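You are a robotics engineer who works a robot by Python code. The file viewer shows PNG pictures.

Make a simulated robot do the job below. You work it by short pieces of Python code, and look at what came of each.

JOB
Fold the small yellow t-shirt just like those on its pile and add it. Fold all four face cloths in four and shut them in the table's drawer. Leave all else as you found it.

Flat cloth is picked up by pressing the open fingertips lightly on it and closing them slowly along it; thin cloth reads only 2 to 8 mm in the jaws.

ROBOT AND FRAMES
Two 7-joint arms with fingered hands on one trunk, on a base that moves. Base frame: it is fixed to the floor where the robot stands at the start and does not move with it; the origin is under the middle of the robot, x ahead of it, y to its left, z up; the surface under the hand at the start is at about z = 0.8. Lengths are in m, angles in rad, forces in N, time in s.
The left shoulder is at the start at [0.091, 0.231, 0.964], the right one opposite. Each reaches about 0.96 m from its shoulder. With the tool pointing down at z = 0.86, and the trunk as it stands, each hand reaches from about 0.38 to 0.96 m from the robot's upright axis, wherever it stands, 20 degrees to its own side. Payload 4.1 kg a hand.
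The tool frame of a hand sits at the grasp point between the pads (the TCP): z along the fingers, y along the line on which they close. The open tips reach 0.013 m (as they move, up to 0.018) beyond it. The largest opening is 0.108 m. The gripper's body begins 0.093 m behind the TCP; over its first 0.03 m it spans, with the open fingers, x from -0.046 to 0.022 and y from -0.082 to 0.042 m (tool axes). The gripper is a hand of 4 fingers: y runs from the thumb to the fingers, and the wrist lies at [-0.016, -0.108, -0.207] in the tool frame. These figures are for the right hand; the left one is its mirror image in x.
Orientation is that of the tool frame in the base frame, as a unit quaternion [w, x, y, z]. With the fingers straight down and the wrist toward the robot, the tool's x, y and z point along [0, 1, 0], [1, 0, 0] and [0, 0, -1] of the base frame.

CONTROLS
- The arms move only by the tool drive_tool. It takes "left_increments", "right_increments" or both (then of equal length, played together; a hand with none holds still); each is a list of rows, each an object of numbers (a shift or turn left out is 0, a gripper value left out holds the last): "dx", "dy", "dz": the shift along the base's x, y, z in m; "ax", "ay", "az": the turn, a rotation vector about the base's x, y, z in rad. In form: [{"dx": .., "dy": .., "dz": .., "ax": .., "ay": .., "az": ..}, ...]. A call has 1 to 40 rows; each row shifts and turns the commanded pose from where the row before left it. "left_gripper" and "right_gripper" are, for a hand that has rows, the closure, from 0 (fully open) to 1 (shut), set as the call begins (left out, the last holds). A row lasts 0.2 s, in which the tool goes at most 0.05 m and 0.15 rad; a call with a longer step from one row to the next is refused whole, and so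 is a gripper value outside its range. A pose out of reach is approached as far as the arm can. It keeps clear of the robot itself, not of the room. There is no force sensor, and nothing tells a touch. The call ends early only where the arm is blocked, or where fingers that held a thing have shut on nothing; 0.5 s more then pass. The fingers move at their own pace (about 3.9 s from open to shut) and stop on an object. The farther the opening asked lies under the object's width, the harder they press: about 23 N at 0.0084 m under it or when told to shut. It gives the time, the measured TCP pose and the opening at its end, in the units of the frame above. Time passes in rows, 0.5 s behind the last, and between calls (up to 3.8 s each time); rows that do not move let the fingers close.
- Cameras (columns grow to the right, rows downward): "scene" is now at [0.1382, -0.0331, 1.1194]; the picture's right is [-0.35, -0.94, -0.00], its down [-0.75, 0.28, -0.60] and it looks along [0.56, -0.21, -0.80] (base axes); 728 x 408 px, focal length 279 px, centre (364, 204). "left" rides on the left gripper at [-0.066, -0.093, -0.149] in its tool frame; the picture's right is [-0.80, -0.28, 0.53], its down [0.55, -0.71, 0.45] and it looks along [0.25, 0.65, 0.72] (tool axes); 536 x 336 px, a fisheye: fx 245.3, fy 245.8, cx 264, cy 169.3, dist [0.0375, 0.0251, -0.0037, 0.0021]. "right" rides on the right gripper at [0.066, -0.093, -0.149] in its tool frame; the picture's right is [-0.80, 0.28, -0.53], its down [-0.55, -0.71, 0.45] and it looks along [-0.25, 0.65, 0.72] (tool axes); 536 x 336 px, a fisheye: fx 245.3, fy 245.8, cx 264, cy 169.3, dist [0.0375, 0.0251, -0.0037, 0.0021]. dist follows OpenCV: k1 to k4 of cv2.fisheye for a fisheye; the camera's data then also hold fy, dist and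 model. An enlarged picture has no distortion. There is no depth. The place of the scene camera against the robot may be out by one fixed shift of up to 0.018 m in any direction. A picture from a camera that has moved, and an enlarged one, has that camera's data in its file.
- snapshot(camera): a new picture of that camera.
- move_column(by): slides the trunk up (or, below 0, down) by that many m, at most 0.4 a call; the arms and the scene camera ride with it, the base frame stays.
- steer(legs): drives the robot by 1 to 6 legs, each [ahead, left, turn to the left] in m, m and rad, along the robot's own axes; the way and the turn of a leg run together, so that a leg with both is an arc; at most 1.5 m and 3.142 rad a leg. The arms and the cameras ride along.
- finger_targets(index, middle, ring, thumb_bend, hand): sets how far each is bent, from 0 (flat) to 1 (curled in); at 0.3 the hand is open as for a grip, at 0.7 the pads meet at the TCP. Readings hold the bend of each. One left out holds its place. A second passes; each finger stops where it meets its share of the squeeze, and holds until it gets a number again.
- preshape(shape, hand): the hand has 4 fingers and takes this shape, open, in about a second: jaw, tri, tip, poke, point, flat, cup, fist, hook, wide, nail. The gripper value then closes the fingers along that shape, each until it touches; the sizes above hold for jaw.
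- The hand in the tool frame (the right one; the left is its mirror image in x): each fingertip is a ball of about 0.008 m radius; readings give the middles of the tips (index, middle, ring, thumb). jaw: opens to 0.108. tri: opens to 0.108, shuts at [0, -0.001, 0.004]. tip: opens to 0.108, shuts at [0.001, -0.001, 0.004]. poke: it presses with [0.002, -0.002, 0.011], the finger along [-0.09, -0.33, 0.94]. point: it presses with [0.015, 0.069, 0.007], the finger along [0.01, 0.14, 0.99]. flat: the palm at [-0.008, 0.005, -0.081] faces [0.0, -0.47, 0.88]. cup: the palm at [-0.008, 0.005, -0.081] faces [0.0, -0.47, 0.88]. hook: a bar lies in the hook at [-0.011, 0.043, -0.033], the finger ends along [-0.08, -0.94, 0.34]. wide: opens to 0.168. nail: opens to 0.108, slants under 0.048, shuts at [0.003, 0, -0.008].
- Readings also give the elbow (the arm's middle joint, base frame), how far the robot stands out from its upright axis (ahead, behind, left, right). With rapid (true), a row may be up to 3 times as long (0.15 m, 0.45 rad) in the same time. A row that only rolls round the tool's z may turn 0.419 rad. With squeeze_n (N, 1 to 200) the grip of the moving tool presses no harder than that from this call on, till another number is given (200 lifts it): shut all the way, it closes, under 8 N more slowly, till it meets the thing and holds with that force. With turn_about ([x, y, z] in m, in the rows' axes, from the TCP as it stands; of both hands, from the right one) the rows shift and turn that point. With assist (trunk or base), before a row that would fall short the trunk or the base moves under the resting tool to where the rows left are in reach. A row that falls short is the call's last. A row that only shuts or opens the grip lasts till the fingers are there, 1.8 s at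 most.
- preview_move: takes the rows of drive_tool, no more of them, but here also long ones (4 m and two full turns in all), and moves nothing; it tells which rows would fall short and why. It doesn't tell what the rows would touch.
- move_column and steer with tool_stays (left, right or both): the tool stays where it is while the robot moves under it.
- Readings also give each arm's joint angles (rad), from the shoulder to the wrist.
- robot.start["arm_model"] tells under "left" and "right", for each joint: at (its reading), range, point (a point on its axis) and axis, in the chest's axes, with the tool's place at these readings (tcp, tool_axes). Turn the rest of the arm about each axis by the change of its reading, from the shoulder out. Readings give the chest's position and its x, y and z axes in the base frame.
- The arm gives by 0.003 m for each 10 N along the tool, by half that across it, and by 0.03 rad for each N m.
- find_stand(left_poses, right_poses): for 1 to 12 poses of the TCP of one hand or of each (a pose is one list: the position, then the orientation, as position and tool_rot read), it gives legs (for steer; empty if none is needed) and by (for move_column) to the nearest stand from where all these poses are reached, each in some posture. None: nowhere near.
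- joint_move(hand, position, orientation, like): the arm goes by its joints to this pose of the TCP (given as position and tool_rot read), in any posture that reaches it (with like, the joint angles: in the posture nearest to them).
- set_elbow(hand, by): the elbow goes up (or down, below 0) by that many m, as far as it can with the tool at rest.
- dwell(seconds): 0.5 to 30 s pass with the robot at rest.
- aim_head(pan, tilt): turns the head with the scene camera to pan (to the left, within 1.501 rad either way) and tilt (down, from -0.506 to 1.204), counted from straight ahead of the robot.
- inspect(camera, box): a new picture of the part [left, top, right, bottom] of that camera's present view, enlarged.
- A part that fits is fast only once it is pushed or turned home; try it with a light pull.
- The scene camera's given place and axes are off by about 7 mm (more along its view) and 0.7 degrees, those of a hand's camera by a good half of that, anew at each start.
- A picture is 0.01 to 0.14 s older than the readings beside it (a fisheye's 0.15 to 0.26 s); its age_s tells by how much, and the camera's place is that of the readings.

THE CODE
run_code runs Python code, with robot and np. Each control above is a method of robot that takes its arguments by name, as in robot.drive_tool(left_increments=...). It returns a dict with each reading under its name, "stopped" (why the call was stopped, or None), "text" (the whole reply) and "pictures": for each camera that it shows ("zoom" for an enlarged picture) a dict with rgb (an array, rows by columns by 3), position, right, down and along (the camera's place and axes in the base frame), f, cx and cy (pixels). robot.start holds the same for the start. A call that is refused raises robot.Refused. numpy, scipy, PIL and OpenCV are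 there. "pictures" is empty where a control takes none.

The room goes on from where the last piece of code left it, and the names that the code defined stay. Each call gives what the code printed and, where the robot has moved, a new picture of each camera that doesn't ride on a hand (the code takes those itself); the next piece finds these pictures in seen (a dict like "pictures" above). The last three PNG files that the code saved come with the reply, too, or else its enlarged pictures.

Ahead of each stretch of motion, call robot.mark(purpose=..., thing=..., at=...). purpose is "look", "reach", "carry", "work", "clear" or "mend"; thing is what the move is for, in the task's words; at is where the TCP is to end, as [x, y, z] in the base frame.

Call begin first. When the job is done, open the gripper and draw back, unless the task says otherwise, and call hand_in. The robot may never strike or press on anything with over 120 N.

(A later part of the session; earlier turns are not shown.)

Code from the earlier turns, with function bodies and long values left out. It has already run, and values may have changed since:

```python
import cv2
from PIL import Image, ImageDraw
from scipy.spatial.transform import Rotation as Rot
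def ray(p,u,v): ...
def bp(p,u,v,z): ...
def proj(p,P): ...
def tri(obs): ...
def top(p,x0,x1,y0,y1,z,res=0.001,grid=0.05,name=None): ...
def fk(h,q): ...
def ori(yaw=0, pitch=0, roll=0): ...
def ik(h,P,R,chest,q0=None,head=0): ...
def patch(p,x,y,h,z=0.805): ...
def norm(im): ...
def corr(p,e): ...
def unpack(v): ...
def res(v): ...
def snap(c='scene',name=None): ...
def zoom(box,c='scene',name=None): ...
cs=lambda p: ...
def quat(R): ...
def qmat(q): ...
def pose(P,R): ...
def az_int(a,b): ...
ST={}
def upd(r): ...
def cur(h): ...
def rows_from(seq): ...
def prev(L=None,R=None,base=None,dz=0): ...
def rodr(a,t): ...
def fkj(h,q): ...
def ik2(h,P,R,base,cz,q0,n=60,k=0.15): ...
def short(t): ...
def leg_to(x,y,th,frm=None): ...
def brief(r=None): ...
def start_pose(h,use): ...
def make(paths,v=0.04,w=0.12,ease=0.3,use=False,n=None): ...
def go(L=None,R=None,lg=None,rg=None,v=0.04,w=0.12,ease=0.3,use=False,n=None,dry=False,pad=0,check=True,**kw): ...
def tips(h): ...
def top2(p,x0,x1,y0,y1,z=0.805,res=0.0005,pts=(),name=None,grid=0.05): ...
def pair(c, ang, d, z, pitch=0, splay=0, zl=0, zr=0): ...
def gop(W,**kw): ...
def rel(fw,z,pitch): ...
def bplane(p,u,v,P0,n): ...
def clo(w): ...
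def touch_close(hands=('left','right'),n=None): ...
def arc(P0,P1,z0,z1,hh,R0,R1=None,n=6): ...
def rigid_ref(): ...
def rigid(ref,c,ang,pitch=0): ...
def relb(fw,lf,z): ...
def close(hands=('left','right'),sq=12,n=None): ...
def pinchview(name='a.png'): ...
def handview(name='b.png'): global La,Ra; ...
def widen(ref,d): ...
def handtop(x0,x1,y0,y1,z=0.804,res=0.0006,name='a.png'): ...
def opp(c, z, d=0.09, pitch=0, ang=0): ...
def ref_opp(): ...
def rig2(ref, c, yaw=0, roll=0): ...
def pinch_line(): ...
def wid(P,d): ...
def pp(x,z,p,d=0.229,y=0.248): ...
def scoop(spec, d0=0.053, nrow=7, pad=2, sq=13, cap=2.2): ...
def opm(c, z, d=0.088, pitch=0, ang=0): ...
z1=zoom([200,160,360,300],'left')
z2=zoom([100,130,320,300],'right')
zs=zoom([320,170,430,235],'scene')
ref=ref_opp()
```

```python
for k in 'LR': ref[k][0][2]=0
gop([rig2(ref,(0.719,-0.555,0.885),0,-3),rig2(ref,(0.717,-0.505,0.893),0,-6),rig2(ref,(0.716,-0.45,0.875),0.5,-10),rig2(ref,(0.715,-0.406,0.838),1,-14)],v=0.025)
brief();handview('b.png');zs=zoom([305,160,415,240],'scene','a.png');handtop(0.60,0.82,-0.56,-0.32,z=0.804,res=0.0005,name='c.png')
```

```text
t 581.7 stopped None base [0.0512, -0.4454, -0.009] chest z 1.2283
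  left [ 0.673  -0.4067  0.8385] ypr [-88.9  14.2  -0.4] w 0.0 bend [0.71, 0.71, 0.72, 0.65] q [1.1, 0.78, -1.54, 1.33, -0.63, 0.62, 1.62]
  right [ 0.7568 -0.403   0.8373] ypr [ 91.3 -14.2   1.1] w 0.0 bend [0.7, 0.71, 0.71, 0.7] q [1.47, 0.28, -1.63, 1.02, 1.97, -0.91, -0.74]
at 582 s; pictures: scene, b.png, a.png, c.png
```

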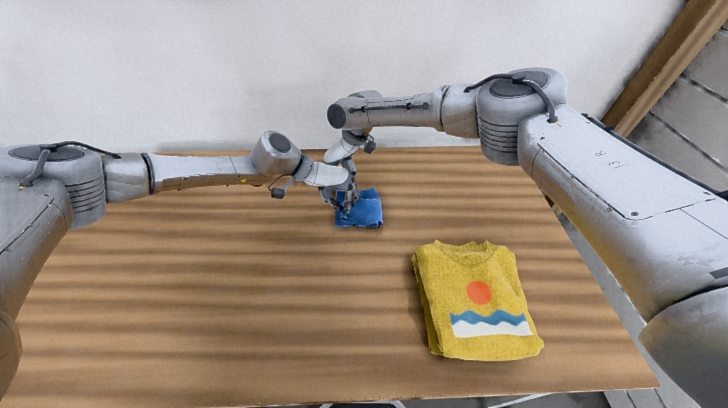

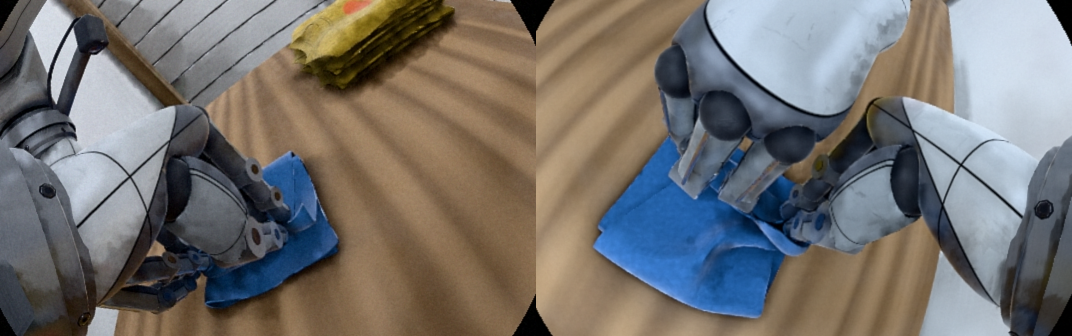

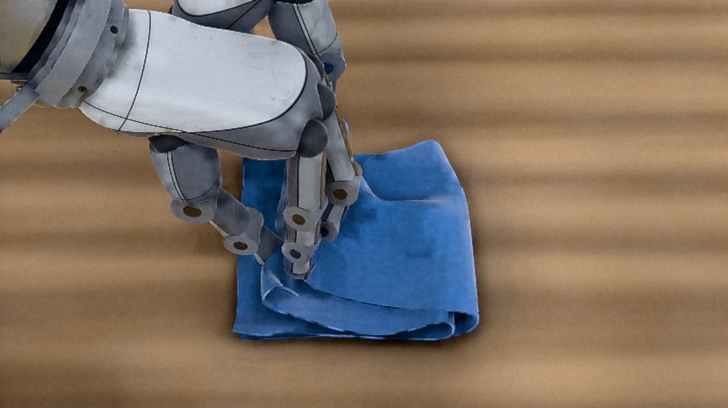

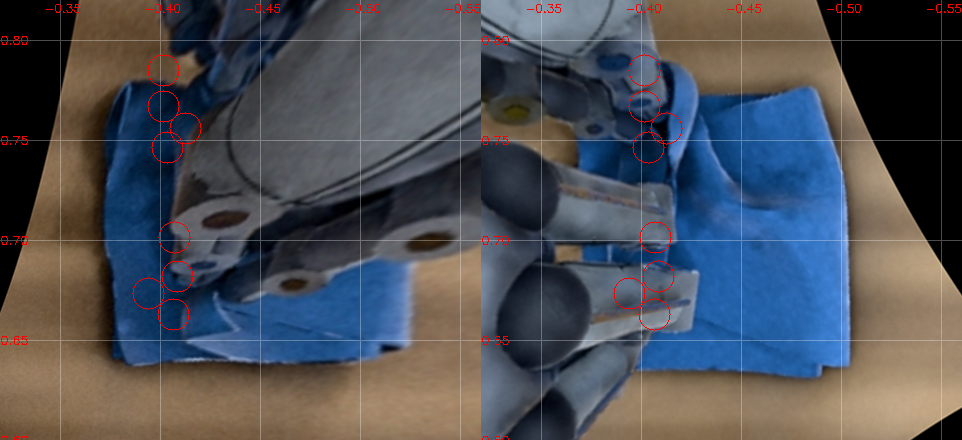

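```python
gop([rig2(ref,(0.714,-0.387,0.8235),1,-16)],v=0.014)
robot.mark(purpose='clear',thing='blue face cloth',at=[0.672,-0.36,0.87])
gop([rig2(ref,(0.714,-0.372,0.8235),1,-16)],lg=clo(0.034),rg=clo(0.034),n=5,ease=0,use=True)
gop([rig2(ref,(0.714,-0.354,0.827),1,-13),rig2(ref,(0.714,-0.348,0.852),1,-7),rig2(ref,(0.712,-0.41,0.882),1,0)],v=0.018,use=True)
brief();handview('b.png');zs=zoom([305,160,415,240],'scene','a.png');handtop(0.60,0.82,-0.56,-0.32,z=0.806,res=0.0005,name='c.png')
```

```text
t 587.1 stopped None base [0.0512, -0.4454, -0.009] chest z 1.2283
  left [ 0.6707 -0.4125  0.8816] ypr [-88.6   0.3  -0.6] w 0.033 bend [0.57, 0.57, 0.57, 0.58] q [1.39, 0.77, -1.77, 1.4, -0.79, 0.61, 1.99]
  right [ 0.7531 -0.4091  0.8818] ypr [91.4 -0.5  0.1] w 0.0333 bend [0.57, 0.57, 0.57, 0.57] q [1.43, 0.47, -1.5, 1.22, 2.05, -0.81, -0.83]
at 587 s; pictures: scene, b.png, a.png, c.png
```

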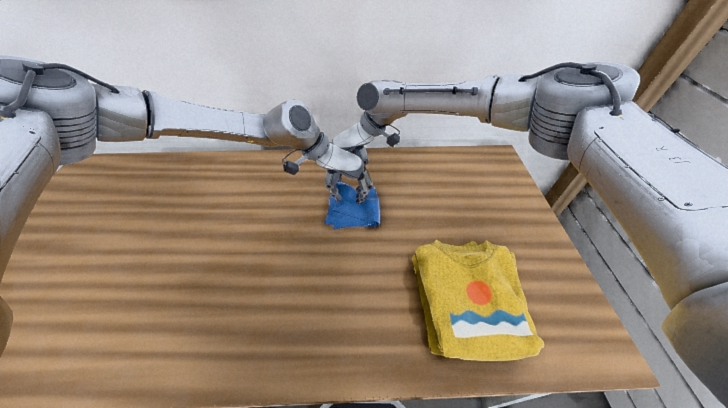

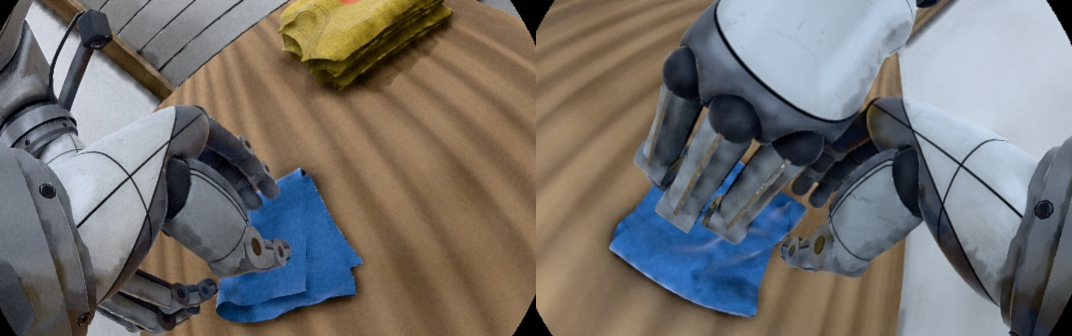

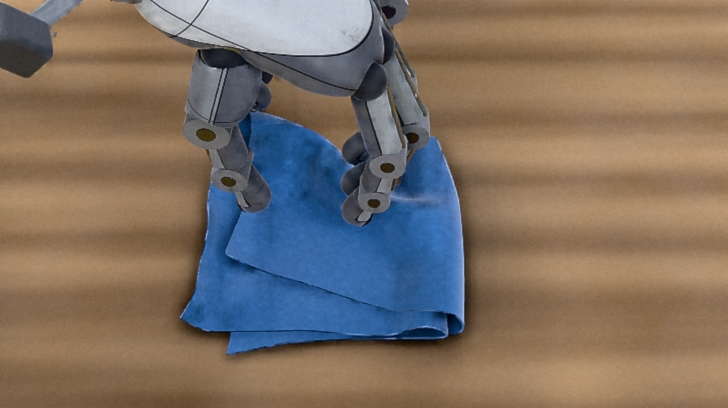

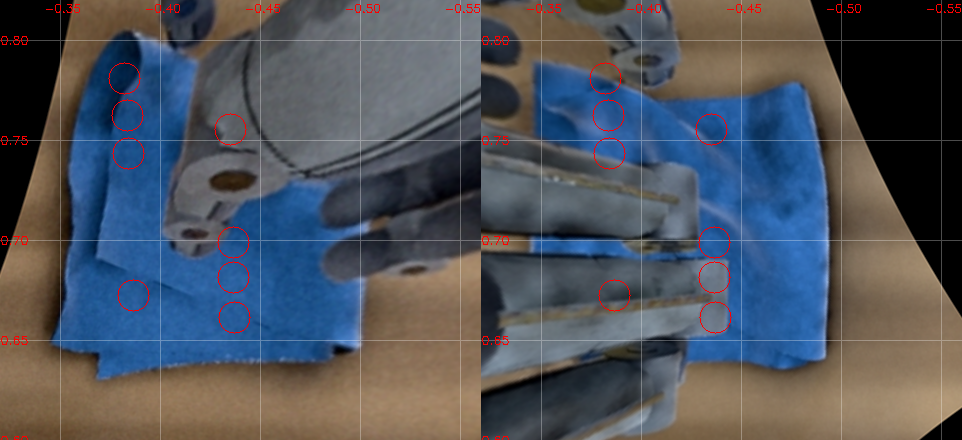

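```python
robot.mark(purpose='reach',thing='blue face cloth',at=[0.668,-0.488,0.81])
go(L=[((0.669,-0.465,0.868),ori(-87,-2)),((0.668,-0.488,0.84),ori(-86,-2.6))],R=[((0.754,-0.46,0.868),ori(93,2)),((0.754,-0.481,0.84),ori(94,2.6))],lg=clo(0.037),rg=clo(0.037),v=0.025)
brief();handview();handtop(0.60,0.82,-0.56,-0.32,z=0.808,res=0.0005,name='a.png');zs=zoom([305,160,415,240],'scene','c.png')
```

```text
t 589.3 stopped None base [0.0512, -0.4454, -0.009] chest z 1.2272
  left [ 0.6674 -0.4887  0.8401] ypr [-85.9  -2.6   0.3] w 0.0354 bend [0.56, 0.56, 0.57, 0.57] q [1.44, 0.56, -1.87, 1.3, -0.83, 0.5, 2.16]
  right [ 0.7546 -0.4812  0.8398] ypr [93.9  2.8  0. ] w 0.0357 bend [0.56, 0.56, 0.56, 0.57] q [1.3, 0.56, -1.43, 1.19, 2.11, -0.87, -1.08]
at 589 s; pictures: scene, b.png, a.png, c.png
```

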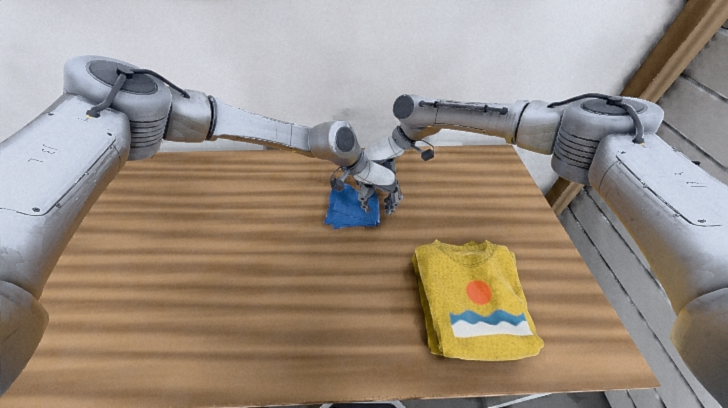

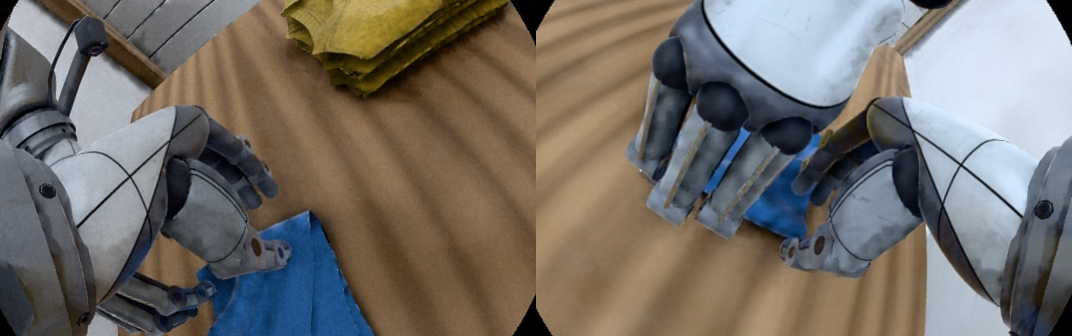

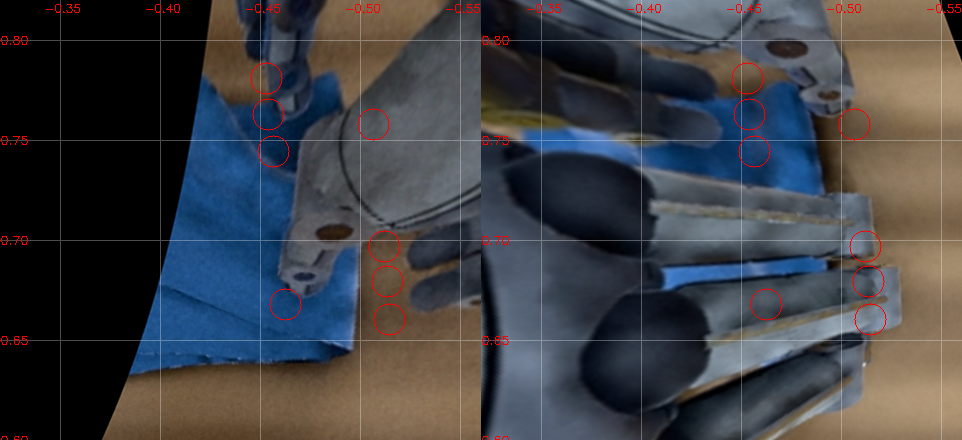

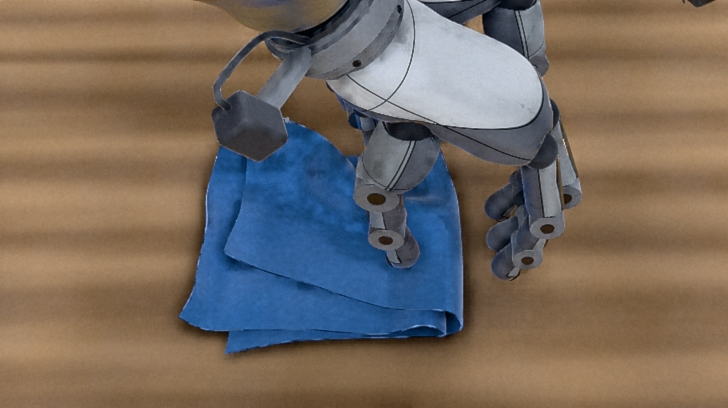

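```python
go(L=[((0.667,-0.485,0.809),ori(-86,-2.6))],R=[((0.753,-0.477,0.8093),ori(94,2.6))],v=0.013)
print(tips('left').round(4),tips('right').round(4));brief()
scoop({'left':((0.667,-0.485,0.8088),-86,-2.3),'right':((0.753,-0.477,0.809),94,2.4)},d0=0.053,sq=13,cap=2.0)
print(tips('left').round(4),tips('right').round(4));brief();handview('c.png')
z1=zoom([170,170,350,310],'left');z2=zoom([160,150,320,280],'right');Image.fromarray(np.hstack([z1['rgb'],z2['rgb']])).save('b.png');zs=zoom([320,175,410,235],'scene','a.png')
```

```text
[[ 0.6598 -0.5112  0.8085]
 [ 0.6795 -0.5111  0.809 ]
 [ 0.697  -0.5097  0.8133]
 [ 0.6679 -0.46    0.8124]] [[ 0.7435 -0.4511  0.8099]
 [ 0.7616 -0.4495  0.8119]
 [ 0.7795 -0.4487  0.8156]
 [ 0.757  -0.5036  0.8105]]
t 590.4 stopped None base [0.0512, -0.4454, -0.009] chest z 1.2344
  left [ 0.6674 -0.486   0.8141] ypr [-85.9  -2.7   0.2] w 0.0369 bend [0.57, 0.57, 0.57, 0.56] q [1.37, 0.53, -1.86, 1.23, -0.82, 0.49, 2.1]
  right [ 0.7532 -0.4766  0.8144] ypr [93.8  2.7 -0.2] w 0.0363 bend [0.56, 0.56, 0.56, 0.56] q [1.26, 0.5, -1.42, 1.1, 2.1, -0.86, -1.13]
[[ 0.66   -0.4852  0.8102]
 [ 0.678  -0.486   0.8075]
 [ 0.6963 -0.485   0.812 ]
 [ 0.6666 -0.468   0.8122]] [[ 0.744  -0.4612  0.8131]
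 [ 0.7638 -0.4741  0.81  ]
 [ 0.7815 -0.4703  0.815 ]
 [ 0.7552 -0.4892  0.8101]]
t 592.7 stopped None base [0.0512, -0.4453, -0.009] chest z 1.2339
  left [ 0.668  -0.4861  0.8129] ypr [-86.2  -4.8   0. ] w 0.003 bend [0.72, 0.71, 0.71, 0.61] q [1.4, 0.51, -1.89, 1.21, -0.83, 0.51, 2.13]
  right [ 0.754  -0.4774  0.8152] ypr [94.   4.3 -0.3] w 0.0042 bend [0.64, 0.71, 0.71, 0.69] q [1.24, 0.51, -1.39, 1.1, 2.11, -0.87, -1.16]
at 593 s; pictures: scene, c.png, b.png, a.png
```

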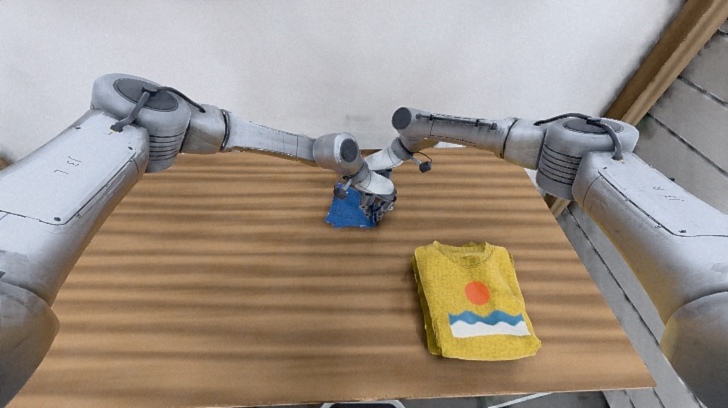

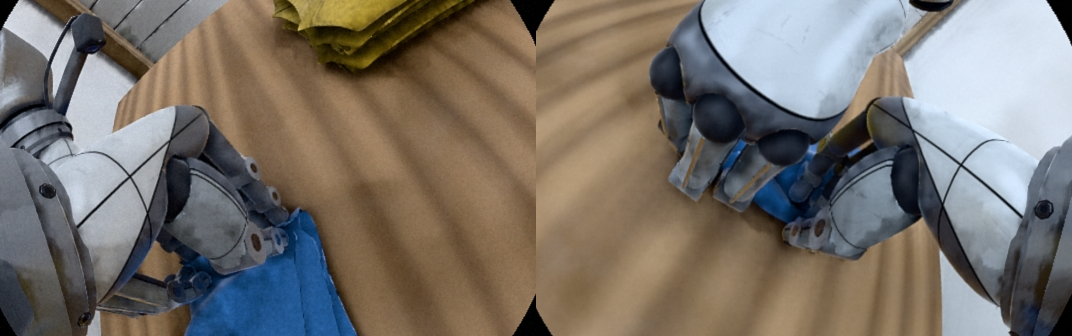

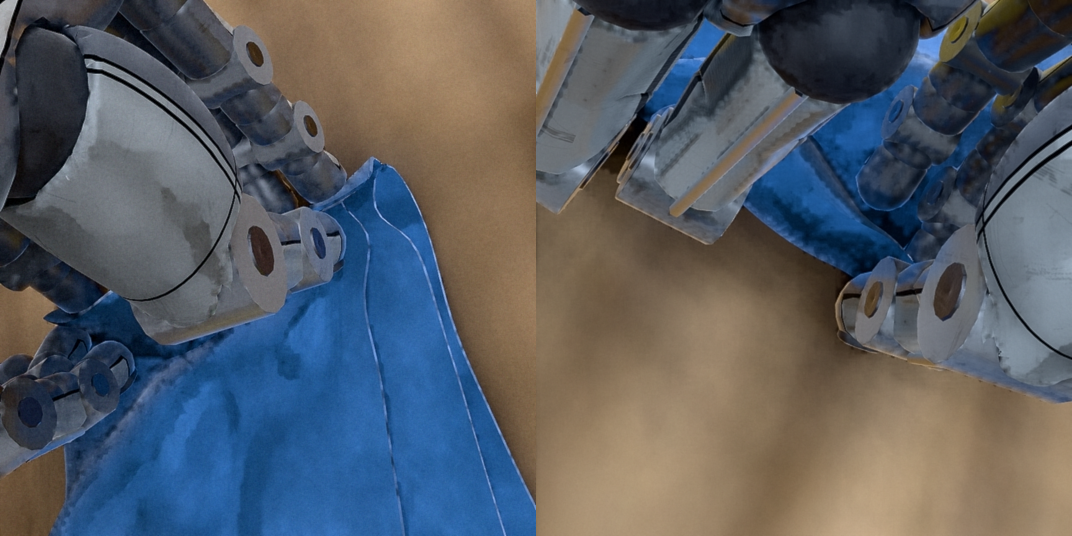

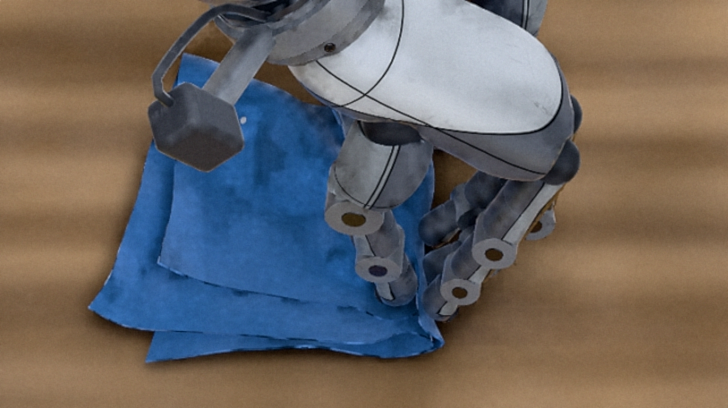

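```python
robot.mark(purpose='carry',thing='blue face cloth',at=[0.08,0.22,0.73])
ref=ref_opp();d=ref['R'][0]-ref['L'][0];a0=np.degrees(np.arctan2(d[1],d[0]));print(ref['c'],a0,np.linalg.norm(d));yw=1.6-a0;c0=ref['c']
for k in 'LR': ref[k][0][2]=0
gop([rig2(ref,(c0[0],c0[1],0.83),0,0),rig2(ref,(c0[0],c0[1]+0.005,0.88),0,-2),rig2(ref,(c0[0]-0.03,c0[1]+0.02,0.95),-2,-4),rig2(ref,(0.60,-0.42,0.96),-4,-4)],v=0.028,lg=1,rg=1)
brief();handview('b.png');zs=zoom([300,150,410,290],'scene','a.png')
z1=zoom([160,170,400,336],'left');z2=zoom([100,130,340,300],'right');Image.fromarray(np.hstack([z1['rgb'],z2['rgb']])).save('c.png')
```

```text
[ 0.711   -0.48175  0.81405] 5.776548880799825 0.0864695322064367
t 596.1 stopped None base [0.0512, -0.4454, -0.009] chest z 1.2342
  left [ 0.5555 -0.419   0.9558] ypr [-90.1  -0.6  -0.3] w 0.0 bend [0.71, 0.71, 0.72, 0.64] q [1.64, 0.92, -1.93, 1.86, -0.94, 0.42, 2.33]
  right [ 0.6422 -0.418   0.9539] ypr [90.3  0.6  0.3] w 0.0024 bend [0.68, 0.7, 0.71, 0.71] q [1.62, 0.73, -1.7, 1.84, 1.88, -0.52, -0.36]
at 597 s; pictures: scene, b.png, a.png, c.png
```

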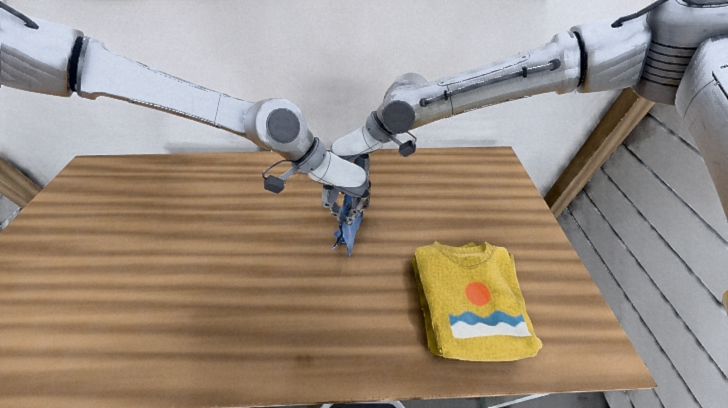

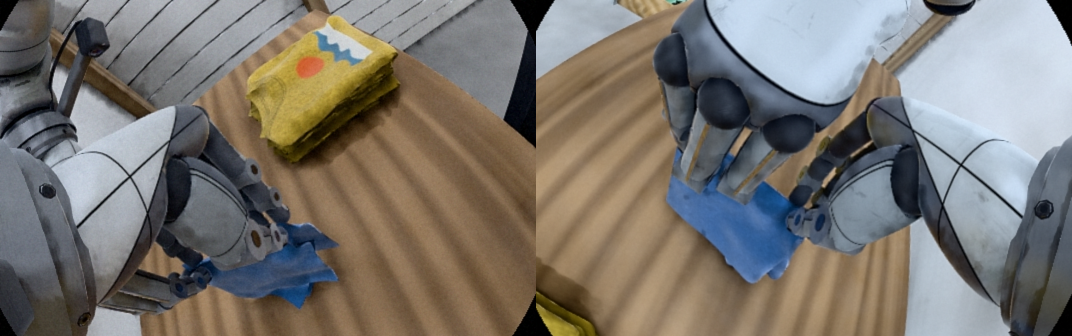

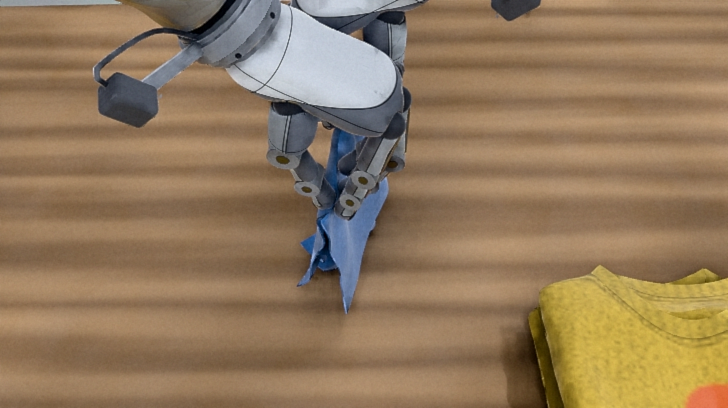

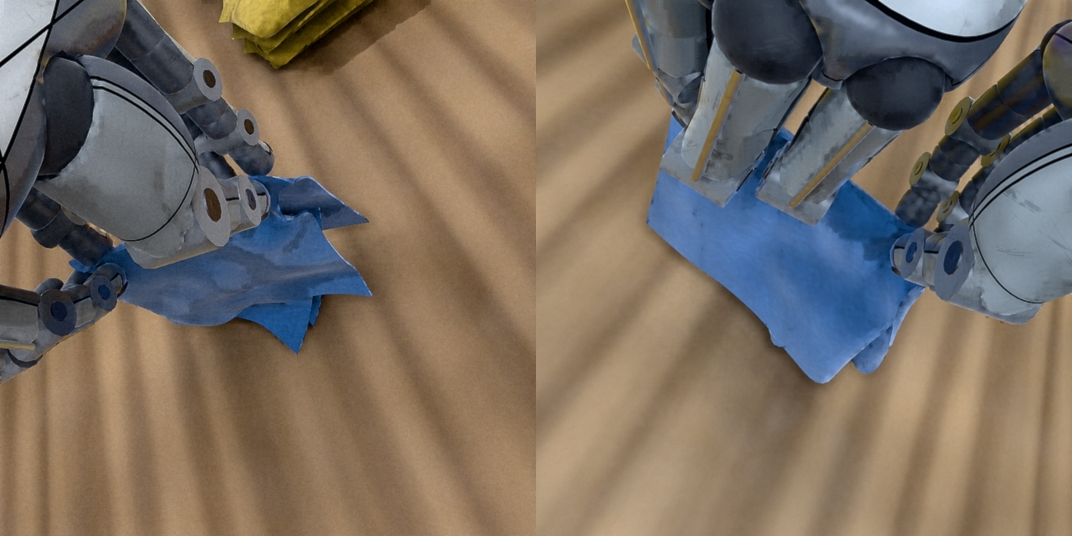

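```python
zs=zoom([320,200,380,265],'scene','a.png');z1=zoom([230,210,350,320],'left','b.png');z2=zoom([120,165,290,295],'right','c.png')
```

```text
at 597 s; pictures: a.png, b.png, c.png
```

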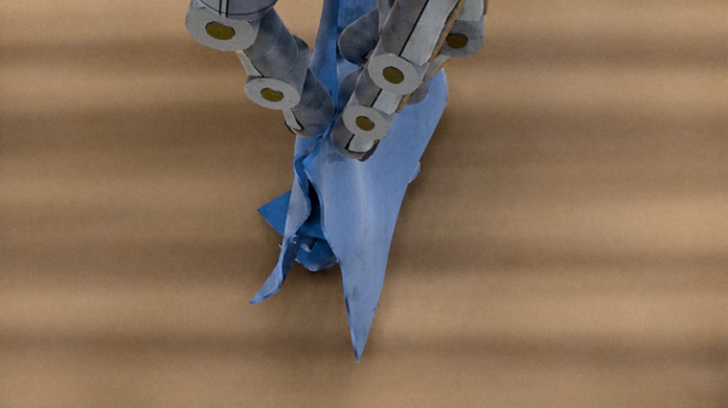

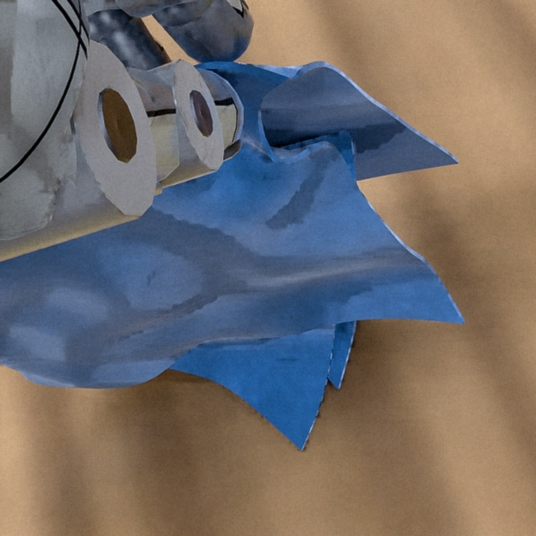

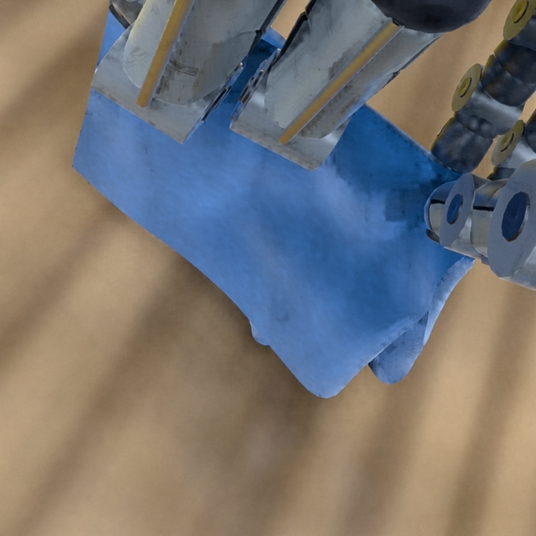

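```python
for n,o in dict(L4=[(z1,463,322),(zs,251,303)],L1=[(z1,458,163),(zs,358,362),(z2,73,166)],inner=[(z1,303,450),(zs,258,210)],inner2=[(z1,339,389),(zs,318,271)]).items():
    X,e=tri(o);print(n,X.round(4),e)
print(cur('left')[0],cur('right')[0])
for u,v in[(325,398),(392,383),(265,345)]: print(bplane(z2,u,v,cur('right')[0]-[0,0.01,0],np.array([0,1.,0])).round(4))
```

```text
L4 [ 0.5544 -0.3758  0.8374] [array([-2.3, -1.4]), array([-1.2,  1.1])]
L1 [ 0.5381 -0.4154  0.8221] [array([-1. , -1.8]), array([-3.8, -0.5]), array([-2.2,  2.1])]
inner [ 0.6256 -0.371   0.7961] [array([-2.1, -1.2]), array([-1. ,  1.2])]
inner2 [ 0.6293 -0.3921  0.7401] [array([-6.4, -3.5]), array([-3.7,  3.9])]
[ 0.5555 -0.419   0.9558] [ 0.6422 -0.418   0.9539]
[ 0.6979 -0.428   0.7359]
[ 0.7002 -0.428   0.8113]
[ 0.6483 -0.428   0.7738]
at 597 s; pictures: none, as the robot has not moved
```

```python
ref=ref_opp()
def tilt(ref,pr,th):
    # turn both hands about y through the right TCP; th>0 takes the near side down
    M=Rot.from_euler('y',-th,degrees=True).as_matrix();dl=ref['L'][0]-ref['R'][0]
    return ((np.array(pr,float)+M@dl,M@ref['L'][1]),(np.array(pr,float),M@ref['R'][1]))
print(tilt(ref,(0.8,-0.42,1.03),60)[0][0],tilt(ref,(0.8,-0.42,1.03),60)[0][1][:,2])
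for x in(0.74,0.78,0.82):
    for z in(1.01,1.04):
        P=[tilt(ref,(0.68,-0.425,0.99),10),tilt(ref,(x,-0.43,z),45),tilt(ref,(x,-0.43,z),60),tilt(ref,(x,-0.43,z),75)]
        print(x,z,short(prev(L=[p[0] for p in P],R=[p[1] for p in P]))[:220])
```

```text
[ 0.75500455 -0.421       0.9558656 ] [ 0.86297162  0.01000565 -0.50515331]
0.74 1.01 every row is in reach
0.74 1.04 every row is in reach
0.78 1.01 every row is in reach
0.78 1.04 every row is in reach
0.82 1.01 every row is in reach
0.82 1.04 every row is in reach
at 597 s; pictures: scene
```

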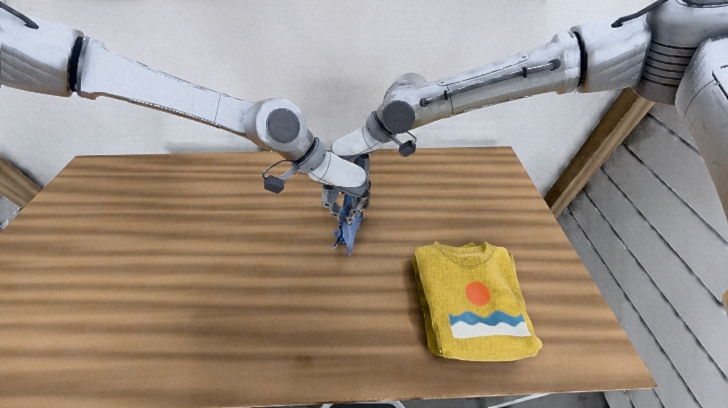

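```python
robot.mark(purpose='mend',thing='blue face cloth',at=[0.70,-0.43,0.96])
PRt=np.array([0.745,-0.43,1.03])
gop([tilt(ref,(0.665,-0.422,0.995),10),tilt(ref,PRt,55)],v=0.025,w=0.09)
brief();print(ST['left_elbow'],ST['right_elbow']);handview('b.png');zs=zoom([290,90,430,230],'scene','a.png')
z1=zoom([130,130,400,336],'left');z2=zoom([100,100,380,336],'right');Image.fromarray(np.hstack([z1['rgb'],z2['rgb']])).save('c.png')
```

```text
t 599.8 stopped None base [0.0512, -0.4454, -0.009] chest z 1.2345
  left [ 0.6939 -0.4315  0.9604] ypr [-89.5  -0.7  55. ] w 0.0 bend [0.71, 0.71, 0.72, 0.64] q [1.92, 0.58, -2.55, 1.95, -0.59, -0.83, 1.67]
  right [ 0.7444 -0.4302  1.03  ] ypr [ 90.7   0.3 -55. ] w 0.0012 bend [0.68, 0.69, 0.71, 0.72] q [1.31, 0.81, -1.54, 1.97, 0.17, -0.65, 0.28]
[0.511, -0.162, 1.387] [0.481, -0.862, 1.211]
at 601 s; pictures: scene, b.png, a.png, c.png
```

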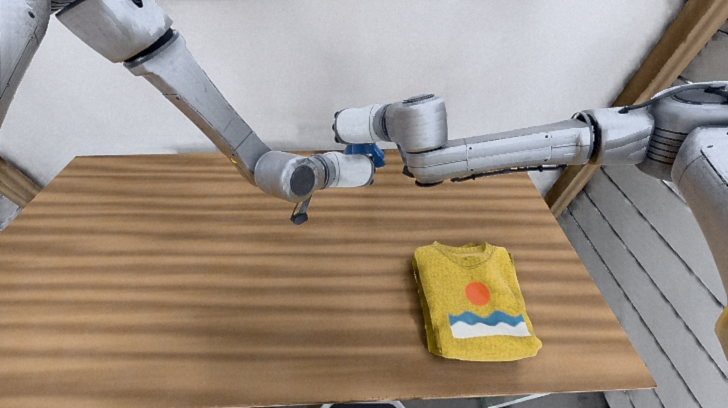

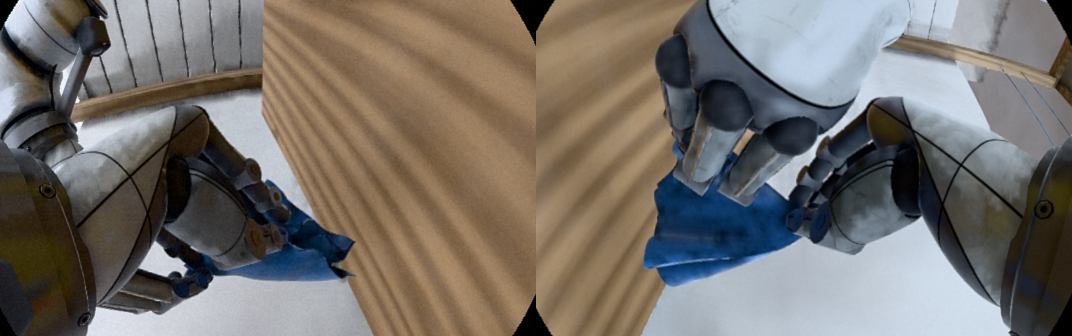

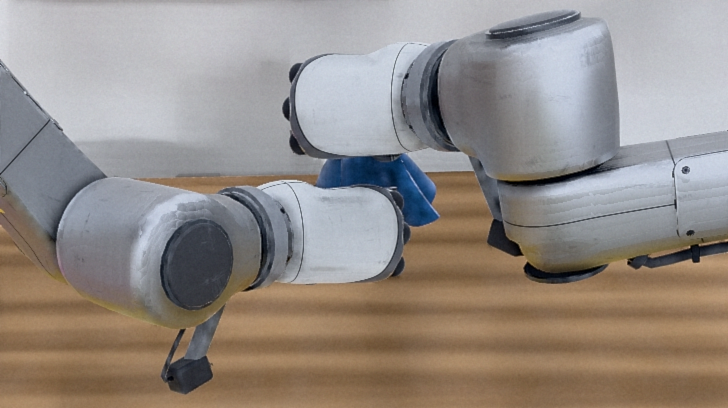

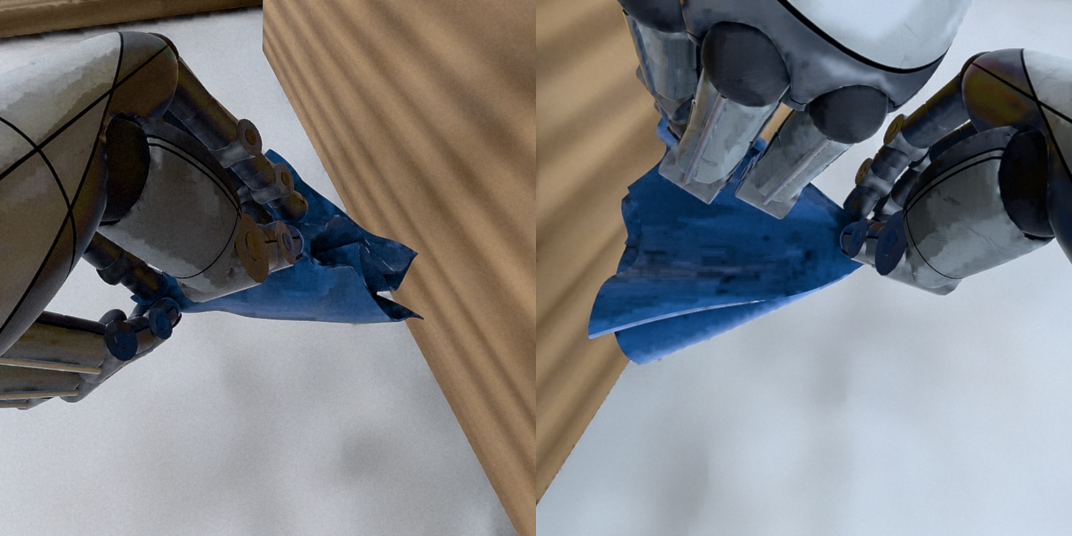

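```python
def bright(p,g=0.55): return (255*(p['rgb']/255.)**g).astype(np.uint8)
z1=zoom([255,175,365,290],'left');Image.fromarray(cv2.resize(bright(z1),None,fx=1.7,fy=1.7,interpolation=cv2.INTER_CUBIC)).save('a.png')
z2=zoom([100,130,280,295],'right');Image.fromarray(cv2.resize(bright(z2),None,fx=1.5,fy=1.5,interpolation=cv2.INTER_CUBIC)).save('b.png')
```

```text
at 601 s; pictures: a.png, b.png
```

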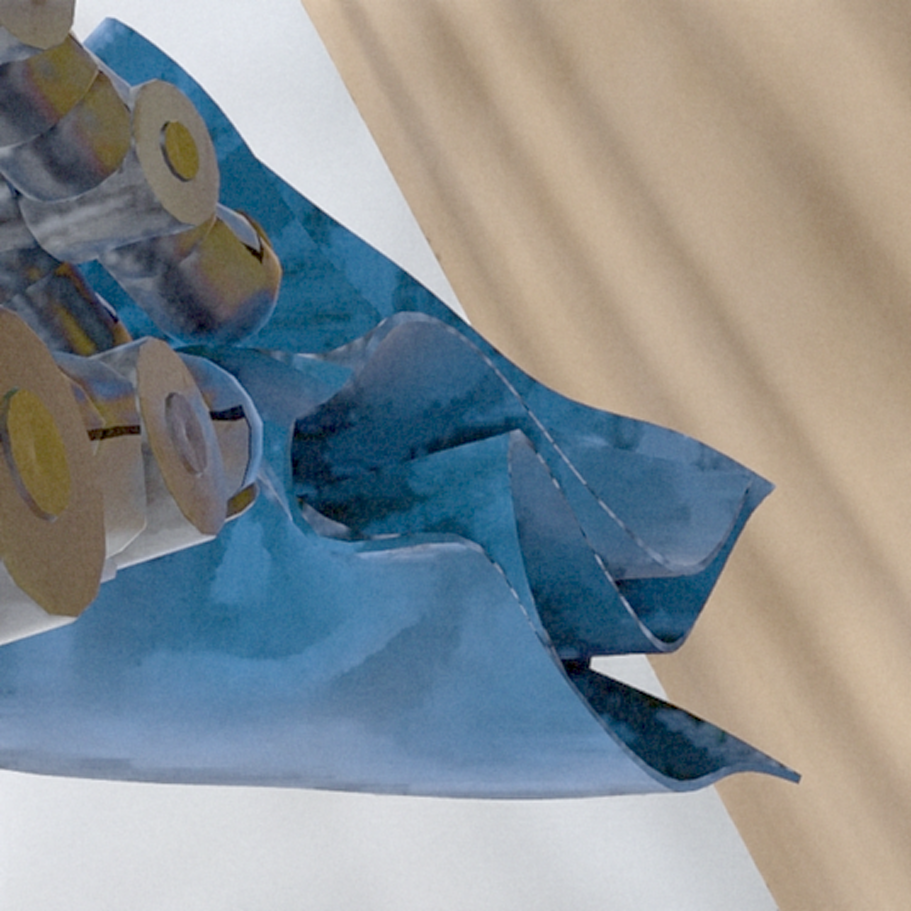

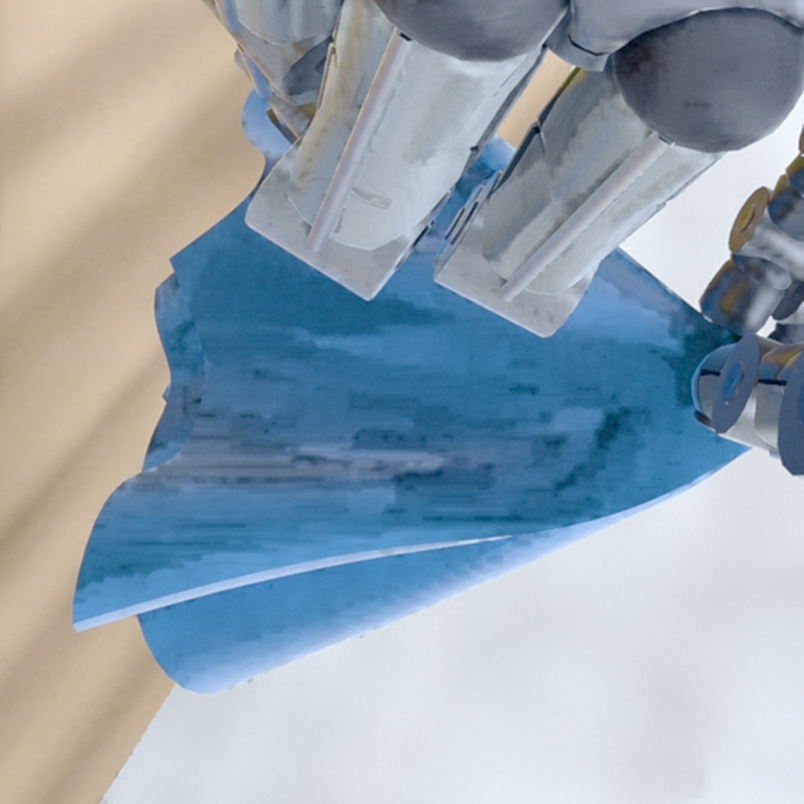

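```python
pl,Rl=cur('left');pr,Rr=cur('right');o=np.array(z1['position'])
for nm,(u,v) in dict(innerEnd=(515,432),innerDeep=(330,482),outerL1=(405,313),outerL4=(470,540),c1=(773,487),c4=(800,778)).items():
    d=ray(z1,u/1.7,v/1.7);d=d/np.linalg.norm(d)
    for t in(0.19,0.21,0.23,0.25,0.28,0.31):
        X=o+d*t
        if nm=='innerEnd': print(nm,t,X.round(3),'r',np.linalg.norm(X-pr).round(3),'in left tool',(Rl.T@(X-pl)).round(3))
    X=bplane(z1,u/1.7,v/1.7,pl,np.array([0,1.,0]));print(nm,'on plane',X.round(3),np.linalg.norm(X-pr).round(3),(Rl.T@(X-pl)).round(3))
```

```text
innerEnd 0.19 [ 0.696 -0.407  0.927] r 0.116 in left tool [-0.026 -0.024  0.022]
innerEnd 0.21 [ 0.713 -0.414  0.919] r 0.116 in left tool [-0.023 -0.016  0.04 ]
innerEnd 0.23 [ 0.731 -0.422  0.912] r 0.119 in left tool [-0.019 -0.009  0.058]
innerEnd 0.25 [ 0.748 -0.429  0.904] r 0.126 in left tool [-0.015 -0.002  0.076]
innerEnd 0.28 [ 0.774 -0.439  0.893] r 0.14 in left tool [-0.009  0.009  0.104]
innerEnd 0.31 [ 0.799 -0.45   0.882] r 0.159 in left tool [-0.004  0.02   0.131]
innerEnd on plane [ 0.755 -0.432  0.901] 0.129 [-0.014  0.001  0.084]
innerDeep on plane [ 0.754 -0.432  0.93 ] 0.101 [0.009 0.001 0.067]
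outerL1 on plane [ 0.711 -0.432  0.926] 0.109 [-0.018  0.001  0.034]
outerL4 on plane [ 0.791 -0.432  0.901] 0.137 [0.007 0.001 0.114]
c1 on plane [ 0.808 -0.432  0.84 ] 0.201 [-0.033  0.002  0.163]
c4 on plane [ 1.054 -0.432  0.741] 0.424 [0.026 0.005 0.421]
at 601 s; pictures: none, as the robot has not moved
```

```python
for pr_ in[(0.745,-0.43,1.03),(0.78,-0.43,1.05),(0.80,-0.43,1.08)]:
    P=[tilt(ref,pr_,75),tilt(ref,pr_,90),tilt(ref,pr_,100)]
    print(pr_,short(prev(L=[p[0] for p in P],R=[p[1] for p in P]))[:220])
```

```text
(0.745, -0.43, 1.03) every row is in reach
(0.78, -0.43, 1.05) every row is in reach
(0.8, -0.43, 1.08) every row is in reach
at 601 s; pictures: scene
```

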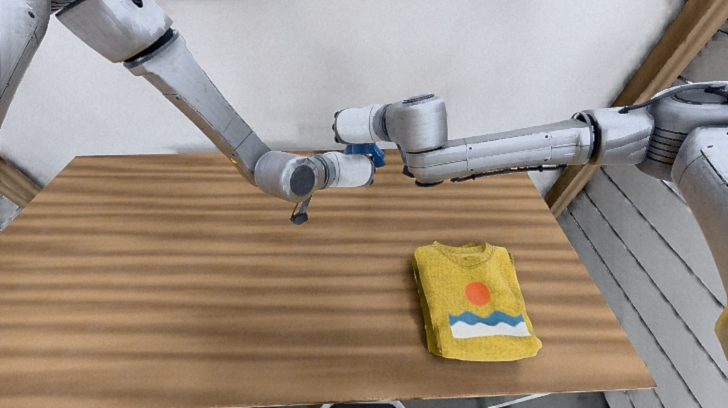

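```python
PRt=np.array([0.76,-0.43,1.045])
gop([tilt(ref,PRt,90)],v=0.025,w=0.09)
brief();print(ST['left_elbow'],ST['right_elbow']);handview('c.png')
z1=zoom([225,160,375,310],'left');Image.fromarray(cv2.resize(bright(z1),None,fx=1.6,fy=1.6,interpolation=cv2.INTER_CUBIC)).save('a.png')
z2=zoom([90,120,290,310],'right');Image.fromarray(cv2.resize(bright(z2),None,fx=1.5,fy=1.5,interpolation=cv2.INTER_CUBIC)).save('b.png')
```

```text
t 603.3 stopped None base [0.0512, -0.4454, -0.009] chest z 1.2341
  left [ 0.7585 -0.4309  0.958 ] ypr [-89.2   0.3  89.3] w 0.0 bend [0.71, 0.71, 0.72, 0.64] q [1.44, 0.64, -2.19, 1.66, -0.86, -1.13, 1.11]
  right [ 0.7603 -0.4304  1.0447] ypr [ 90.5  -0.3 -89.6] w 0.0015 bend [0.68, 0.69, 0.71, 0.71] q [0.95, 0.69, -1.33, 1.78, -0.72, -0.65, 0.31]
[0.517, -0.095, 1.218] [0.443, -0.856, 1.08]
at 604 s; pictures: scene, c.png, a.png, b.png
```

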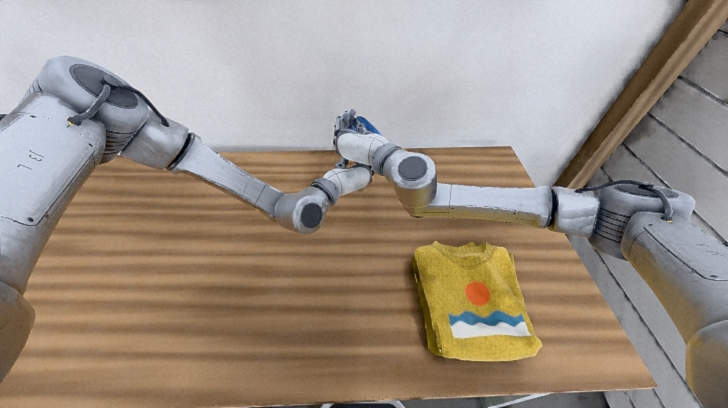

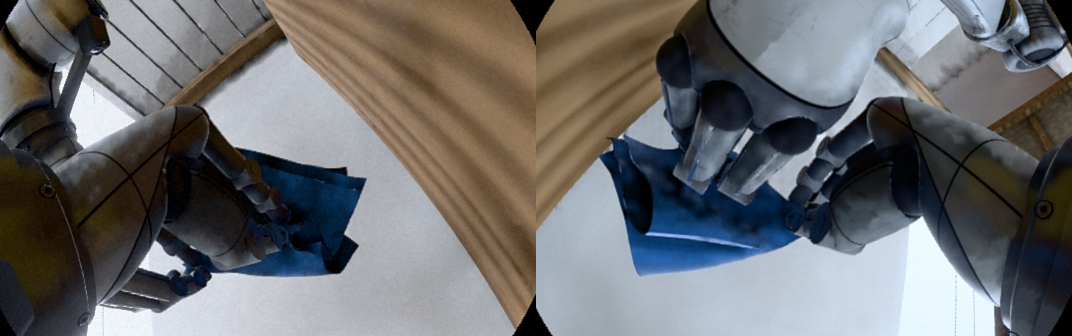

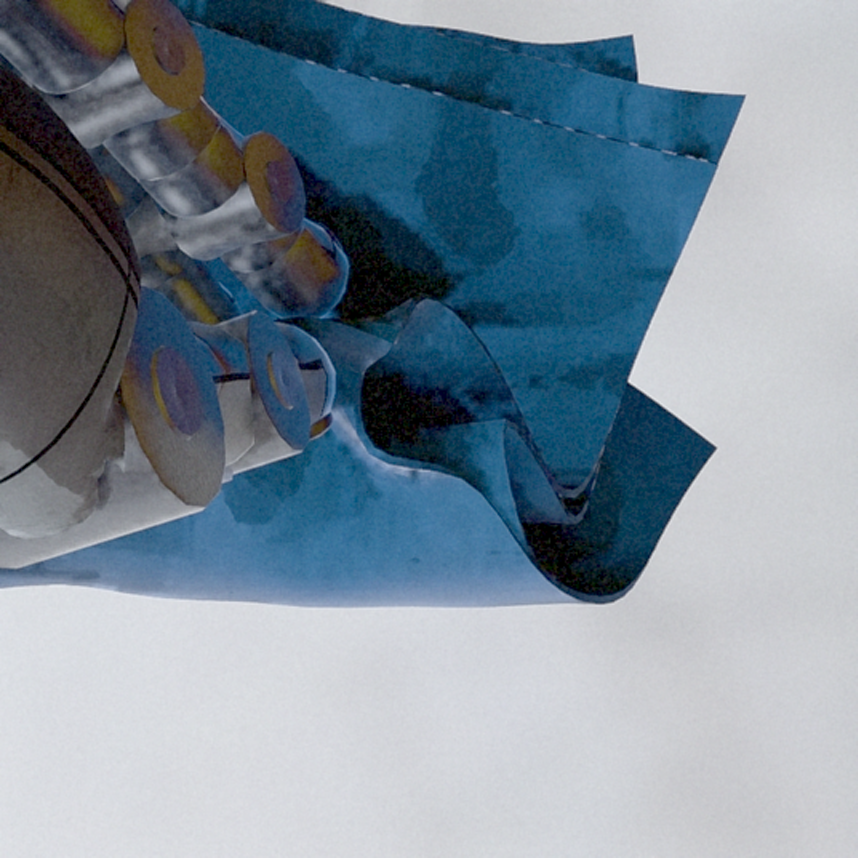

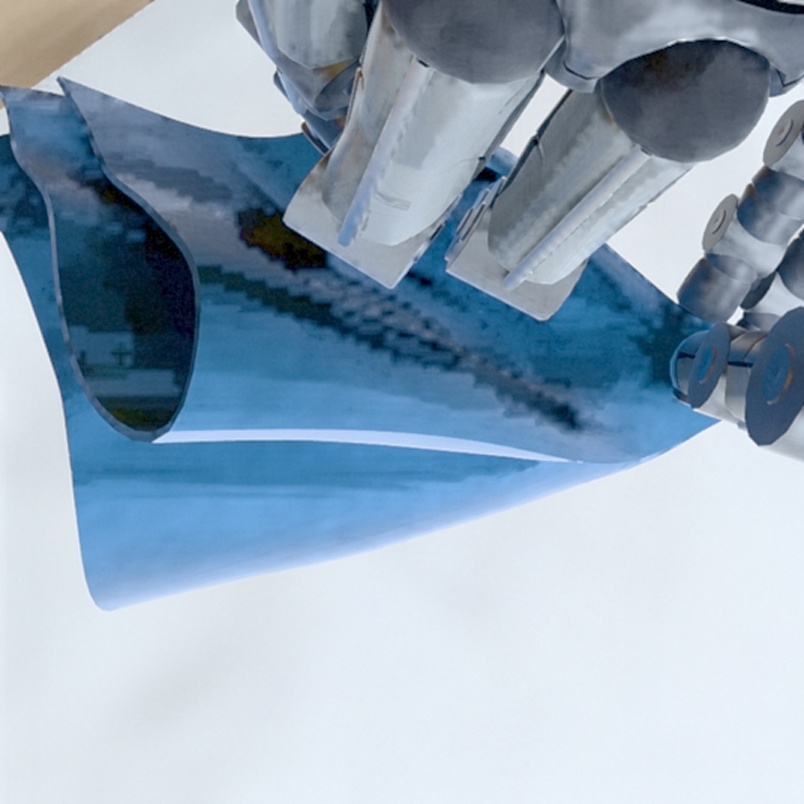

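```python
def Rz(a): return Rot.from_euler('z',a,degrees=True).as_matrix()
def Ry(a): return Rot.from_euler('y',a,degrees=True).as_matrix()
psi,th=40,80
pR=np.array([0.62,-0.47,1.03]);RR=Rz(psi)@Ry(-th)@ori(90);zr=RR[:,2];up=Rz(psi)@Ry(-th)@np.array([1.,0,0])
RL=Rz(psi)@Ry(90-th)@ori(-90);pG=pR+0.056*zr-0.008*up
print(zr.round(2),up.round(2),RL[:,2].round(2),pG.round(3))
pl,Rl=cur('left');pr,Rr=cur('right')
L=[(pl+[-0.045,0.003,-0.003],Rl),((0.70,-0.31,0.965),Ry(-70)@ori(-90)),((0.70,-0.25,1.05),Rz(15)@Ry(-30)@ori(-90)),(pG+0.10*up+[0.015,0.06,0],RL)]
R=[(pr,Rr),(pr+[-0.01,-0.005,0],Rr),((0.68,-0.455,1.035),Rz(20)@Ry(-85)@ori(90)),(pR,RR)]
go(L=L,R=R,v=0.035,dry=True)
print(short(prev(L=L+[(pG+0.06*up,RL),(pG,RL)],R=R+[(pR,RR)]*2)))
```

```text
[ 0.75  0.63 -0.17] [0.13 0.11 0.98] [-0.13 -0.11 -0.98] [ 0.661 -0.435  1.012]
21 rows: every row is in reach
every row is in reach
at 604 s; pictures: scene
```

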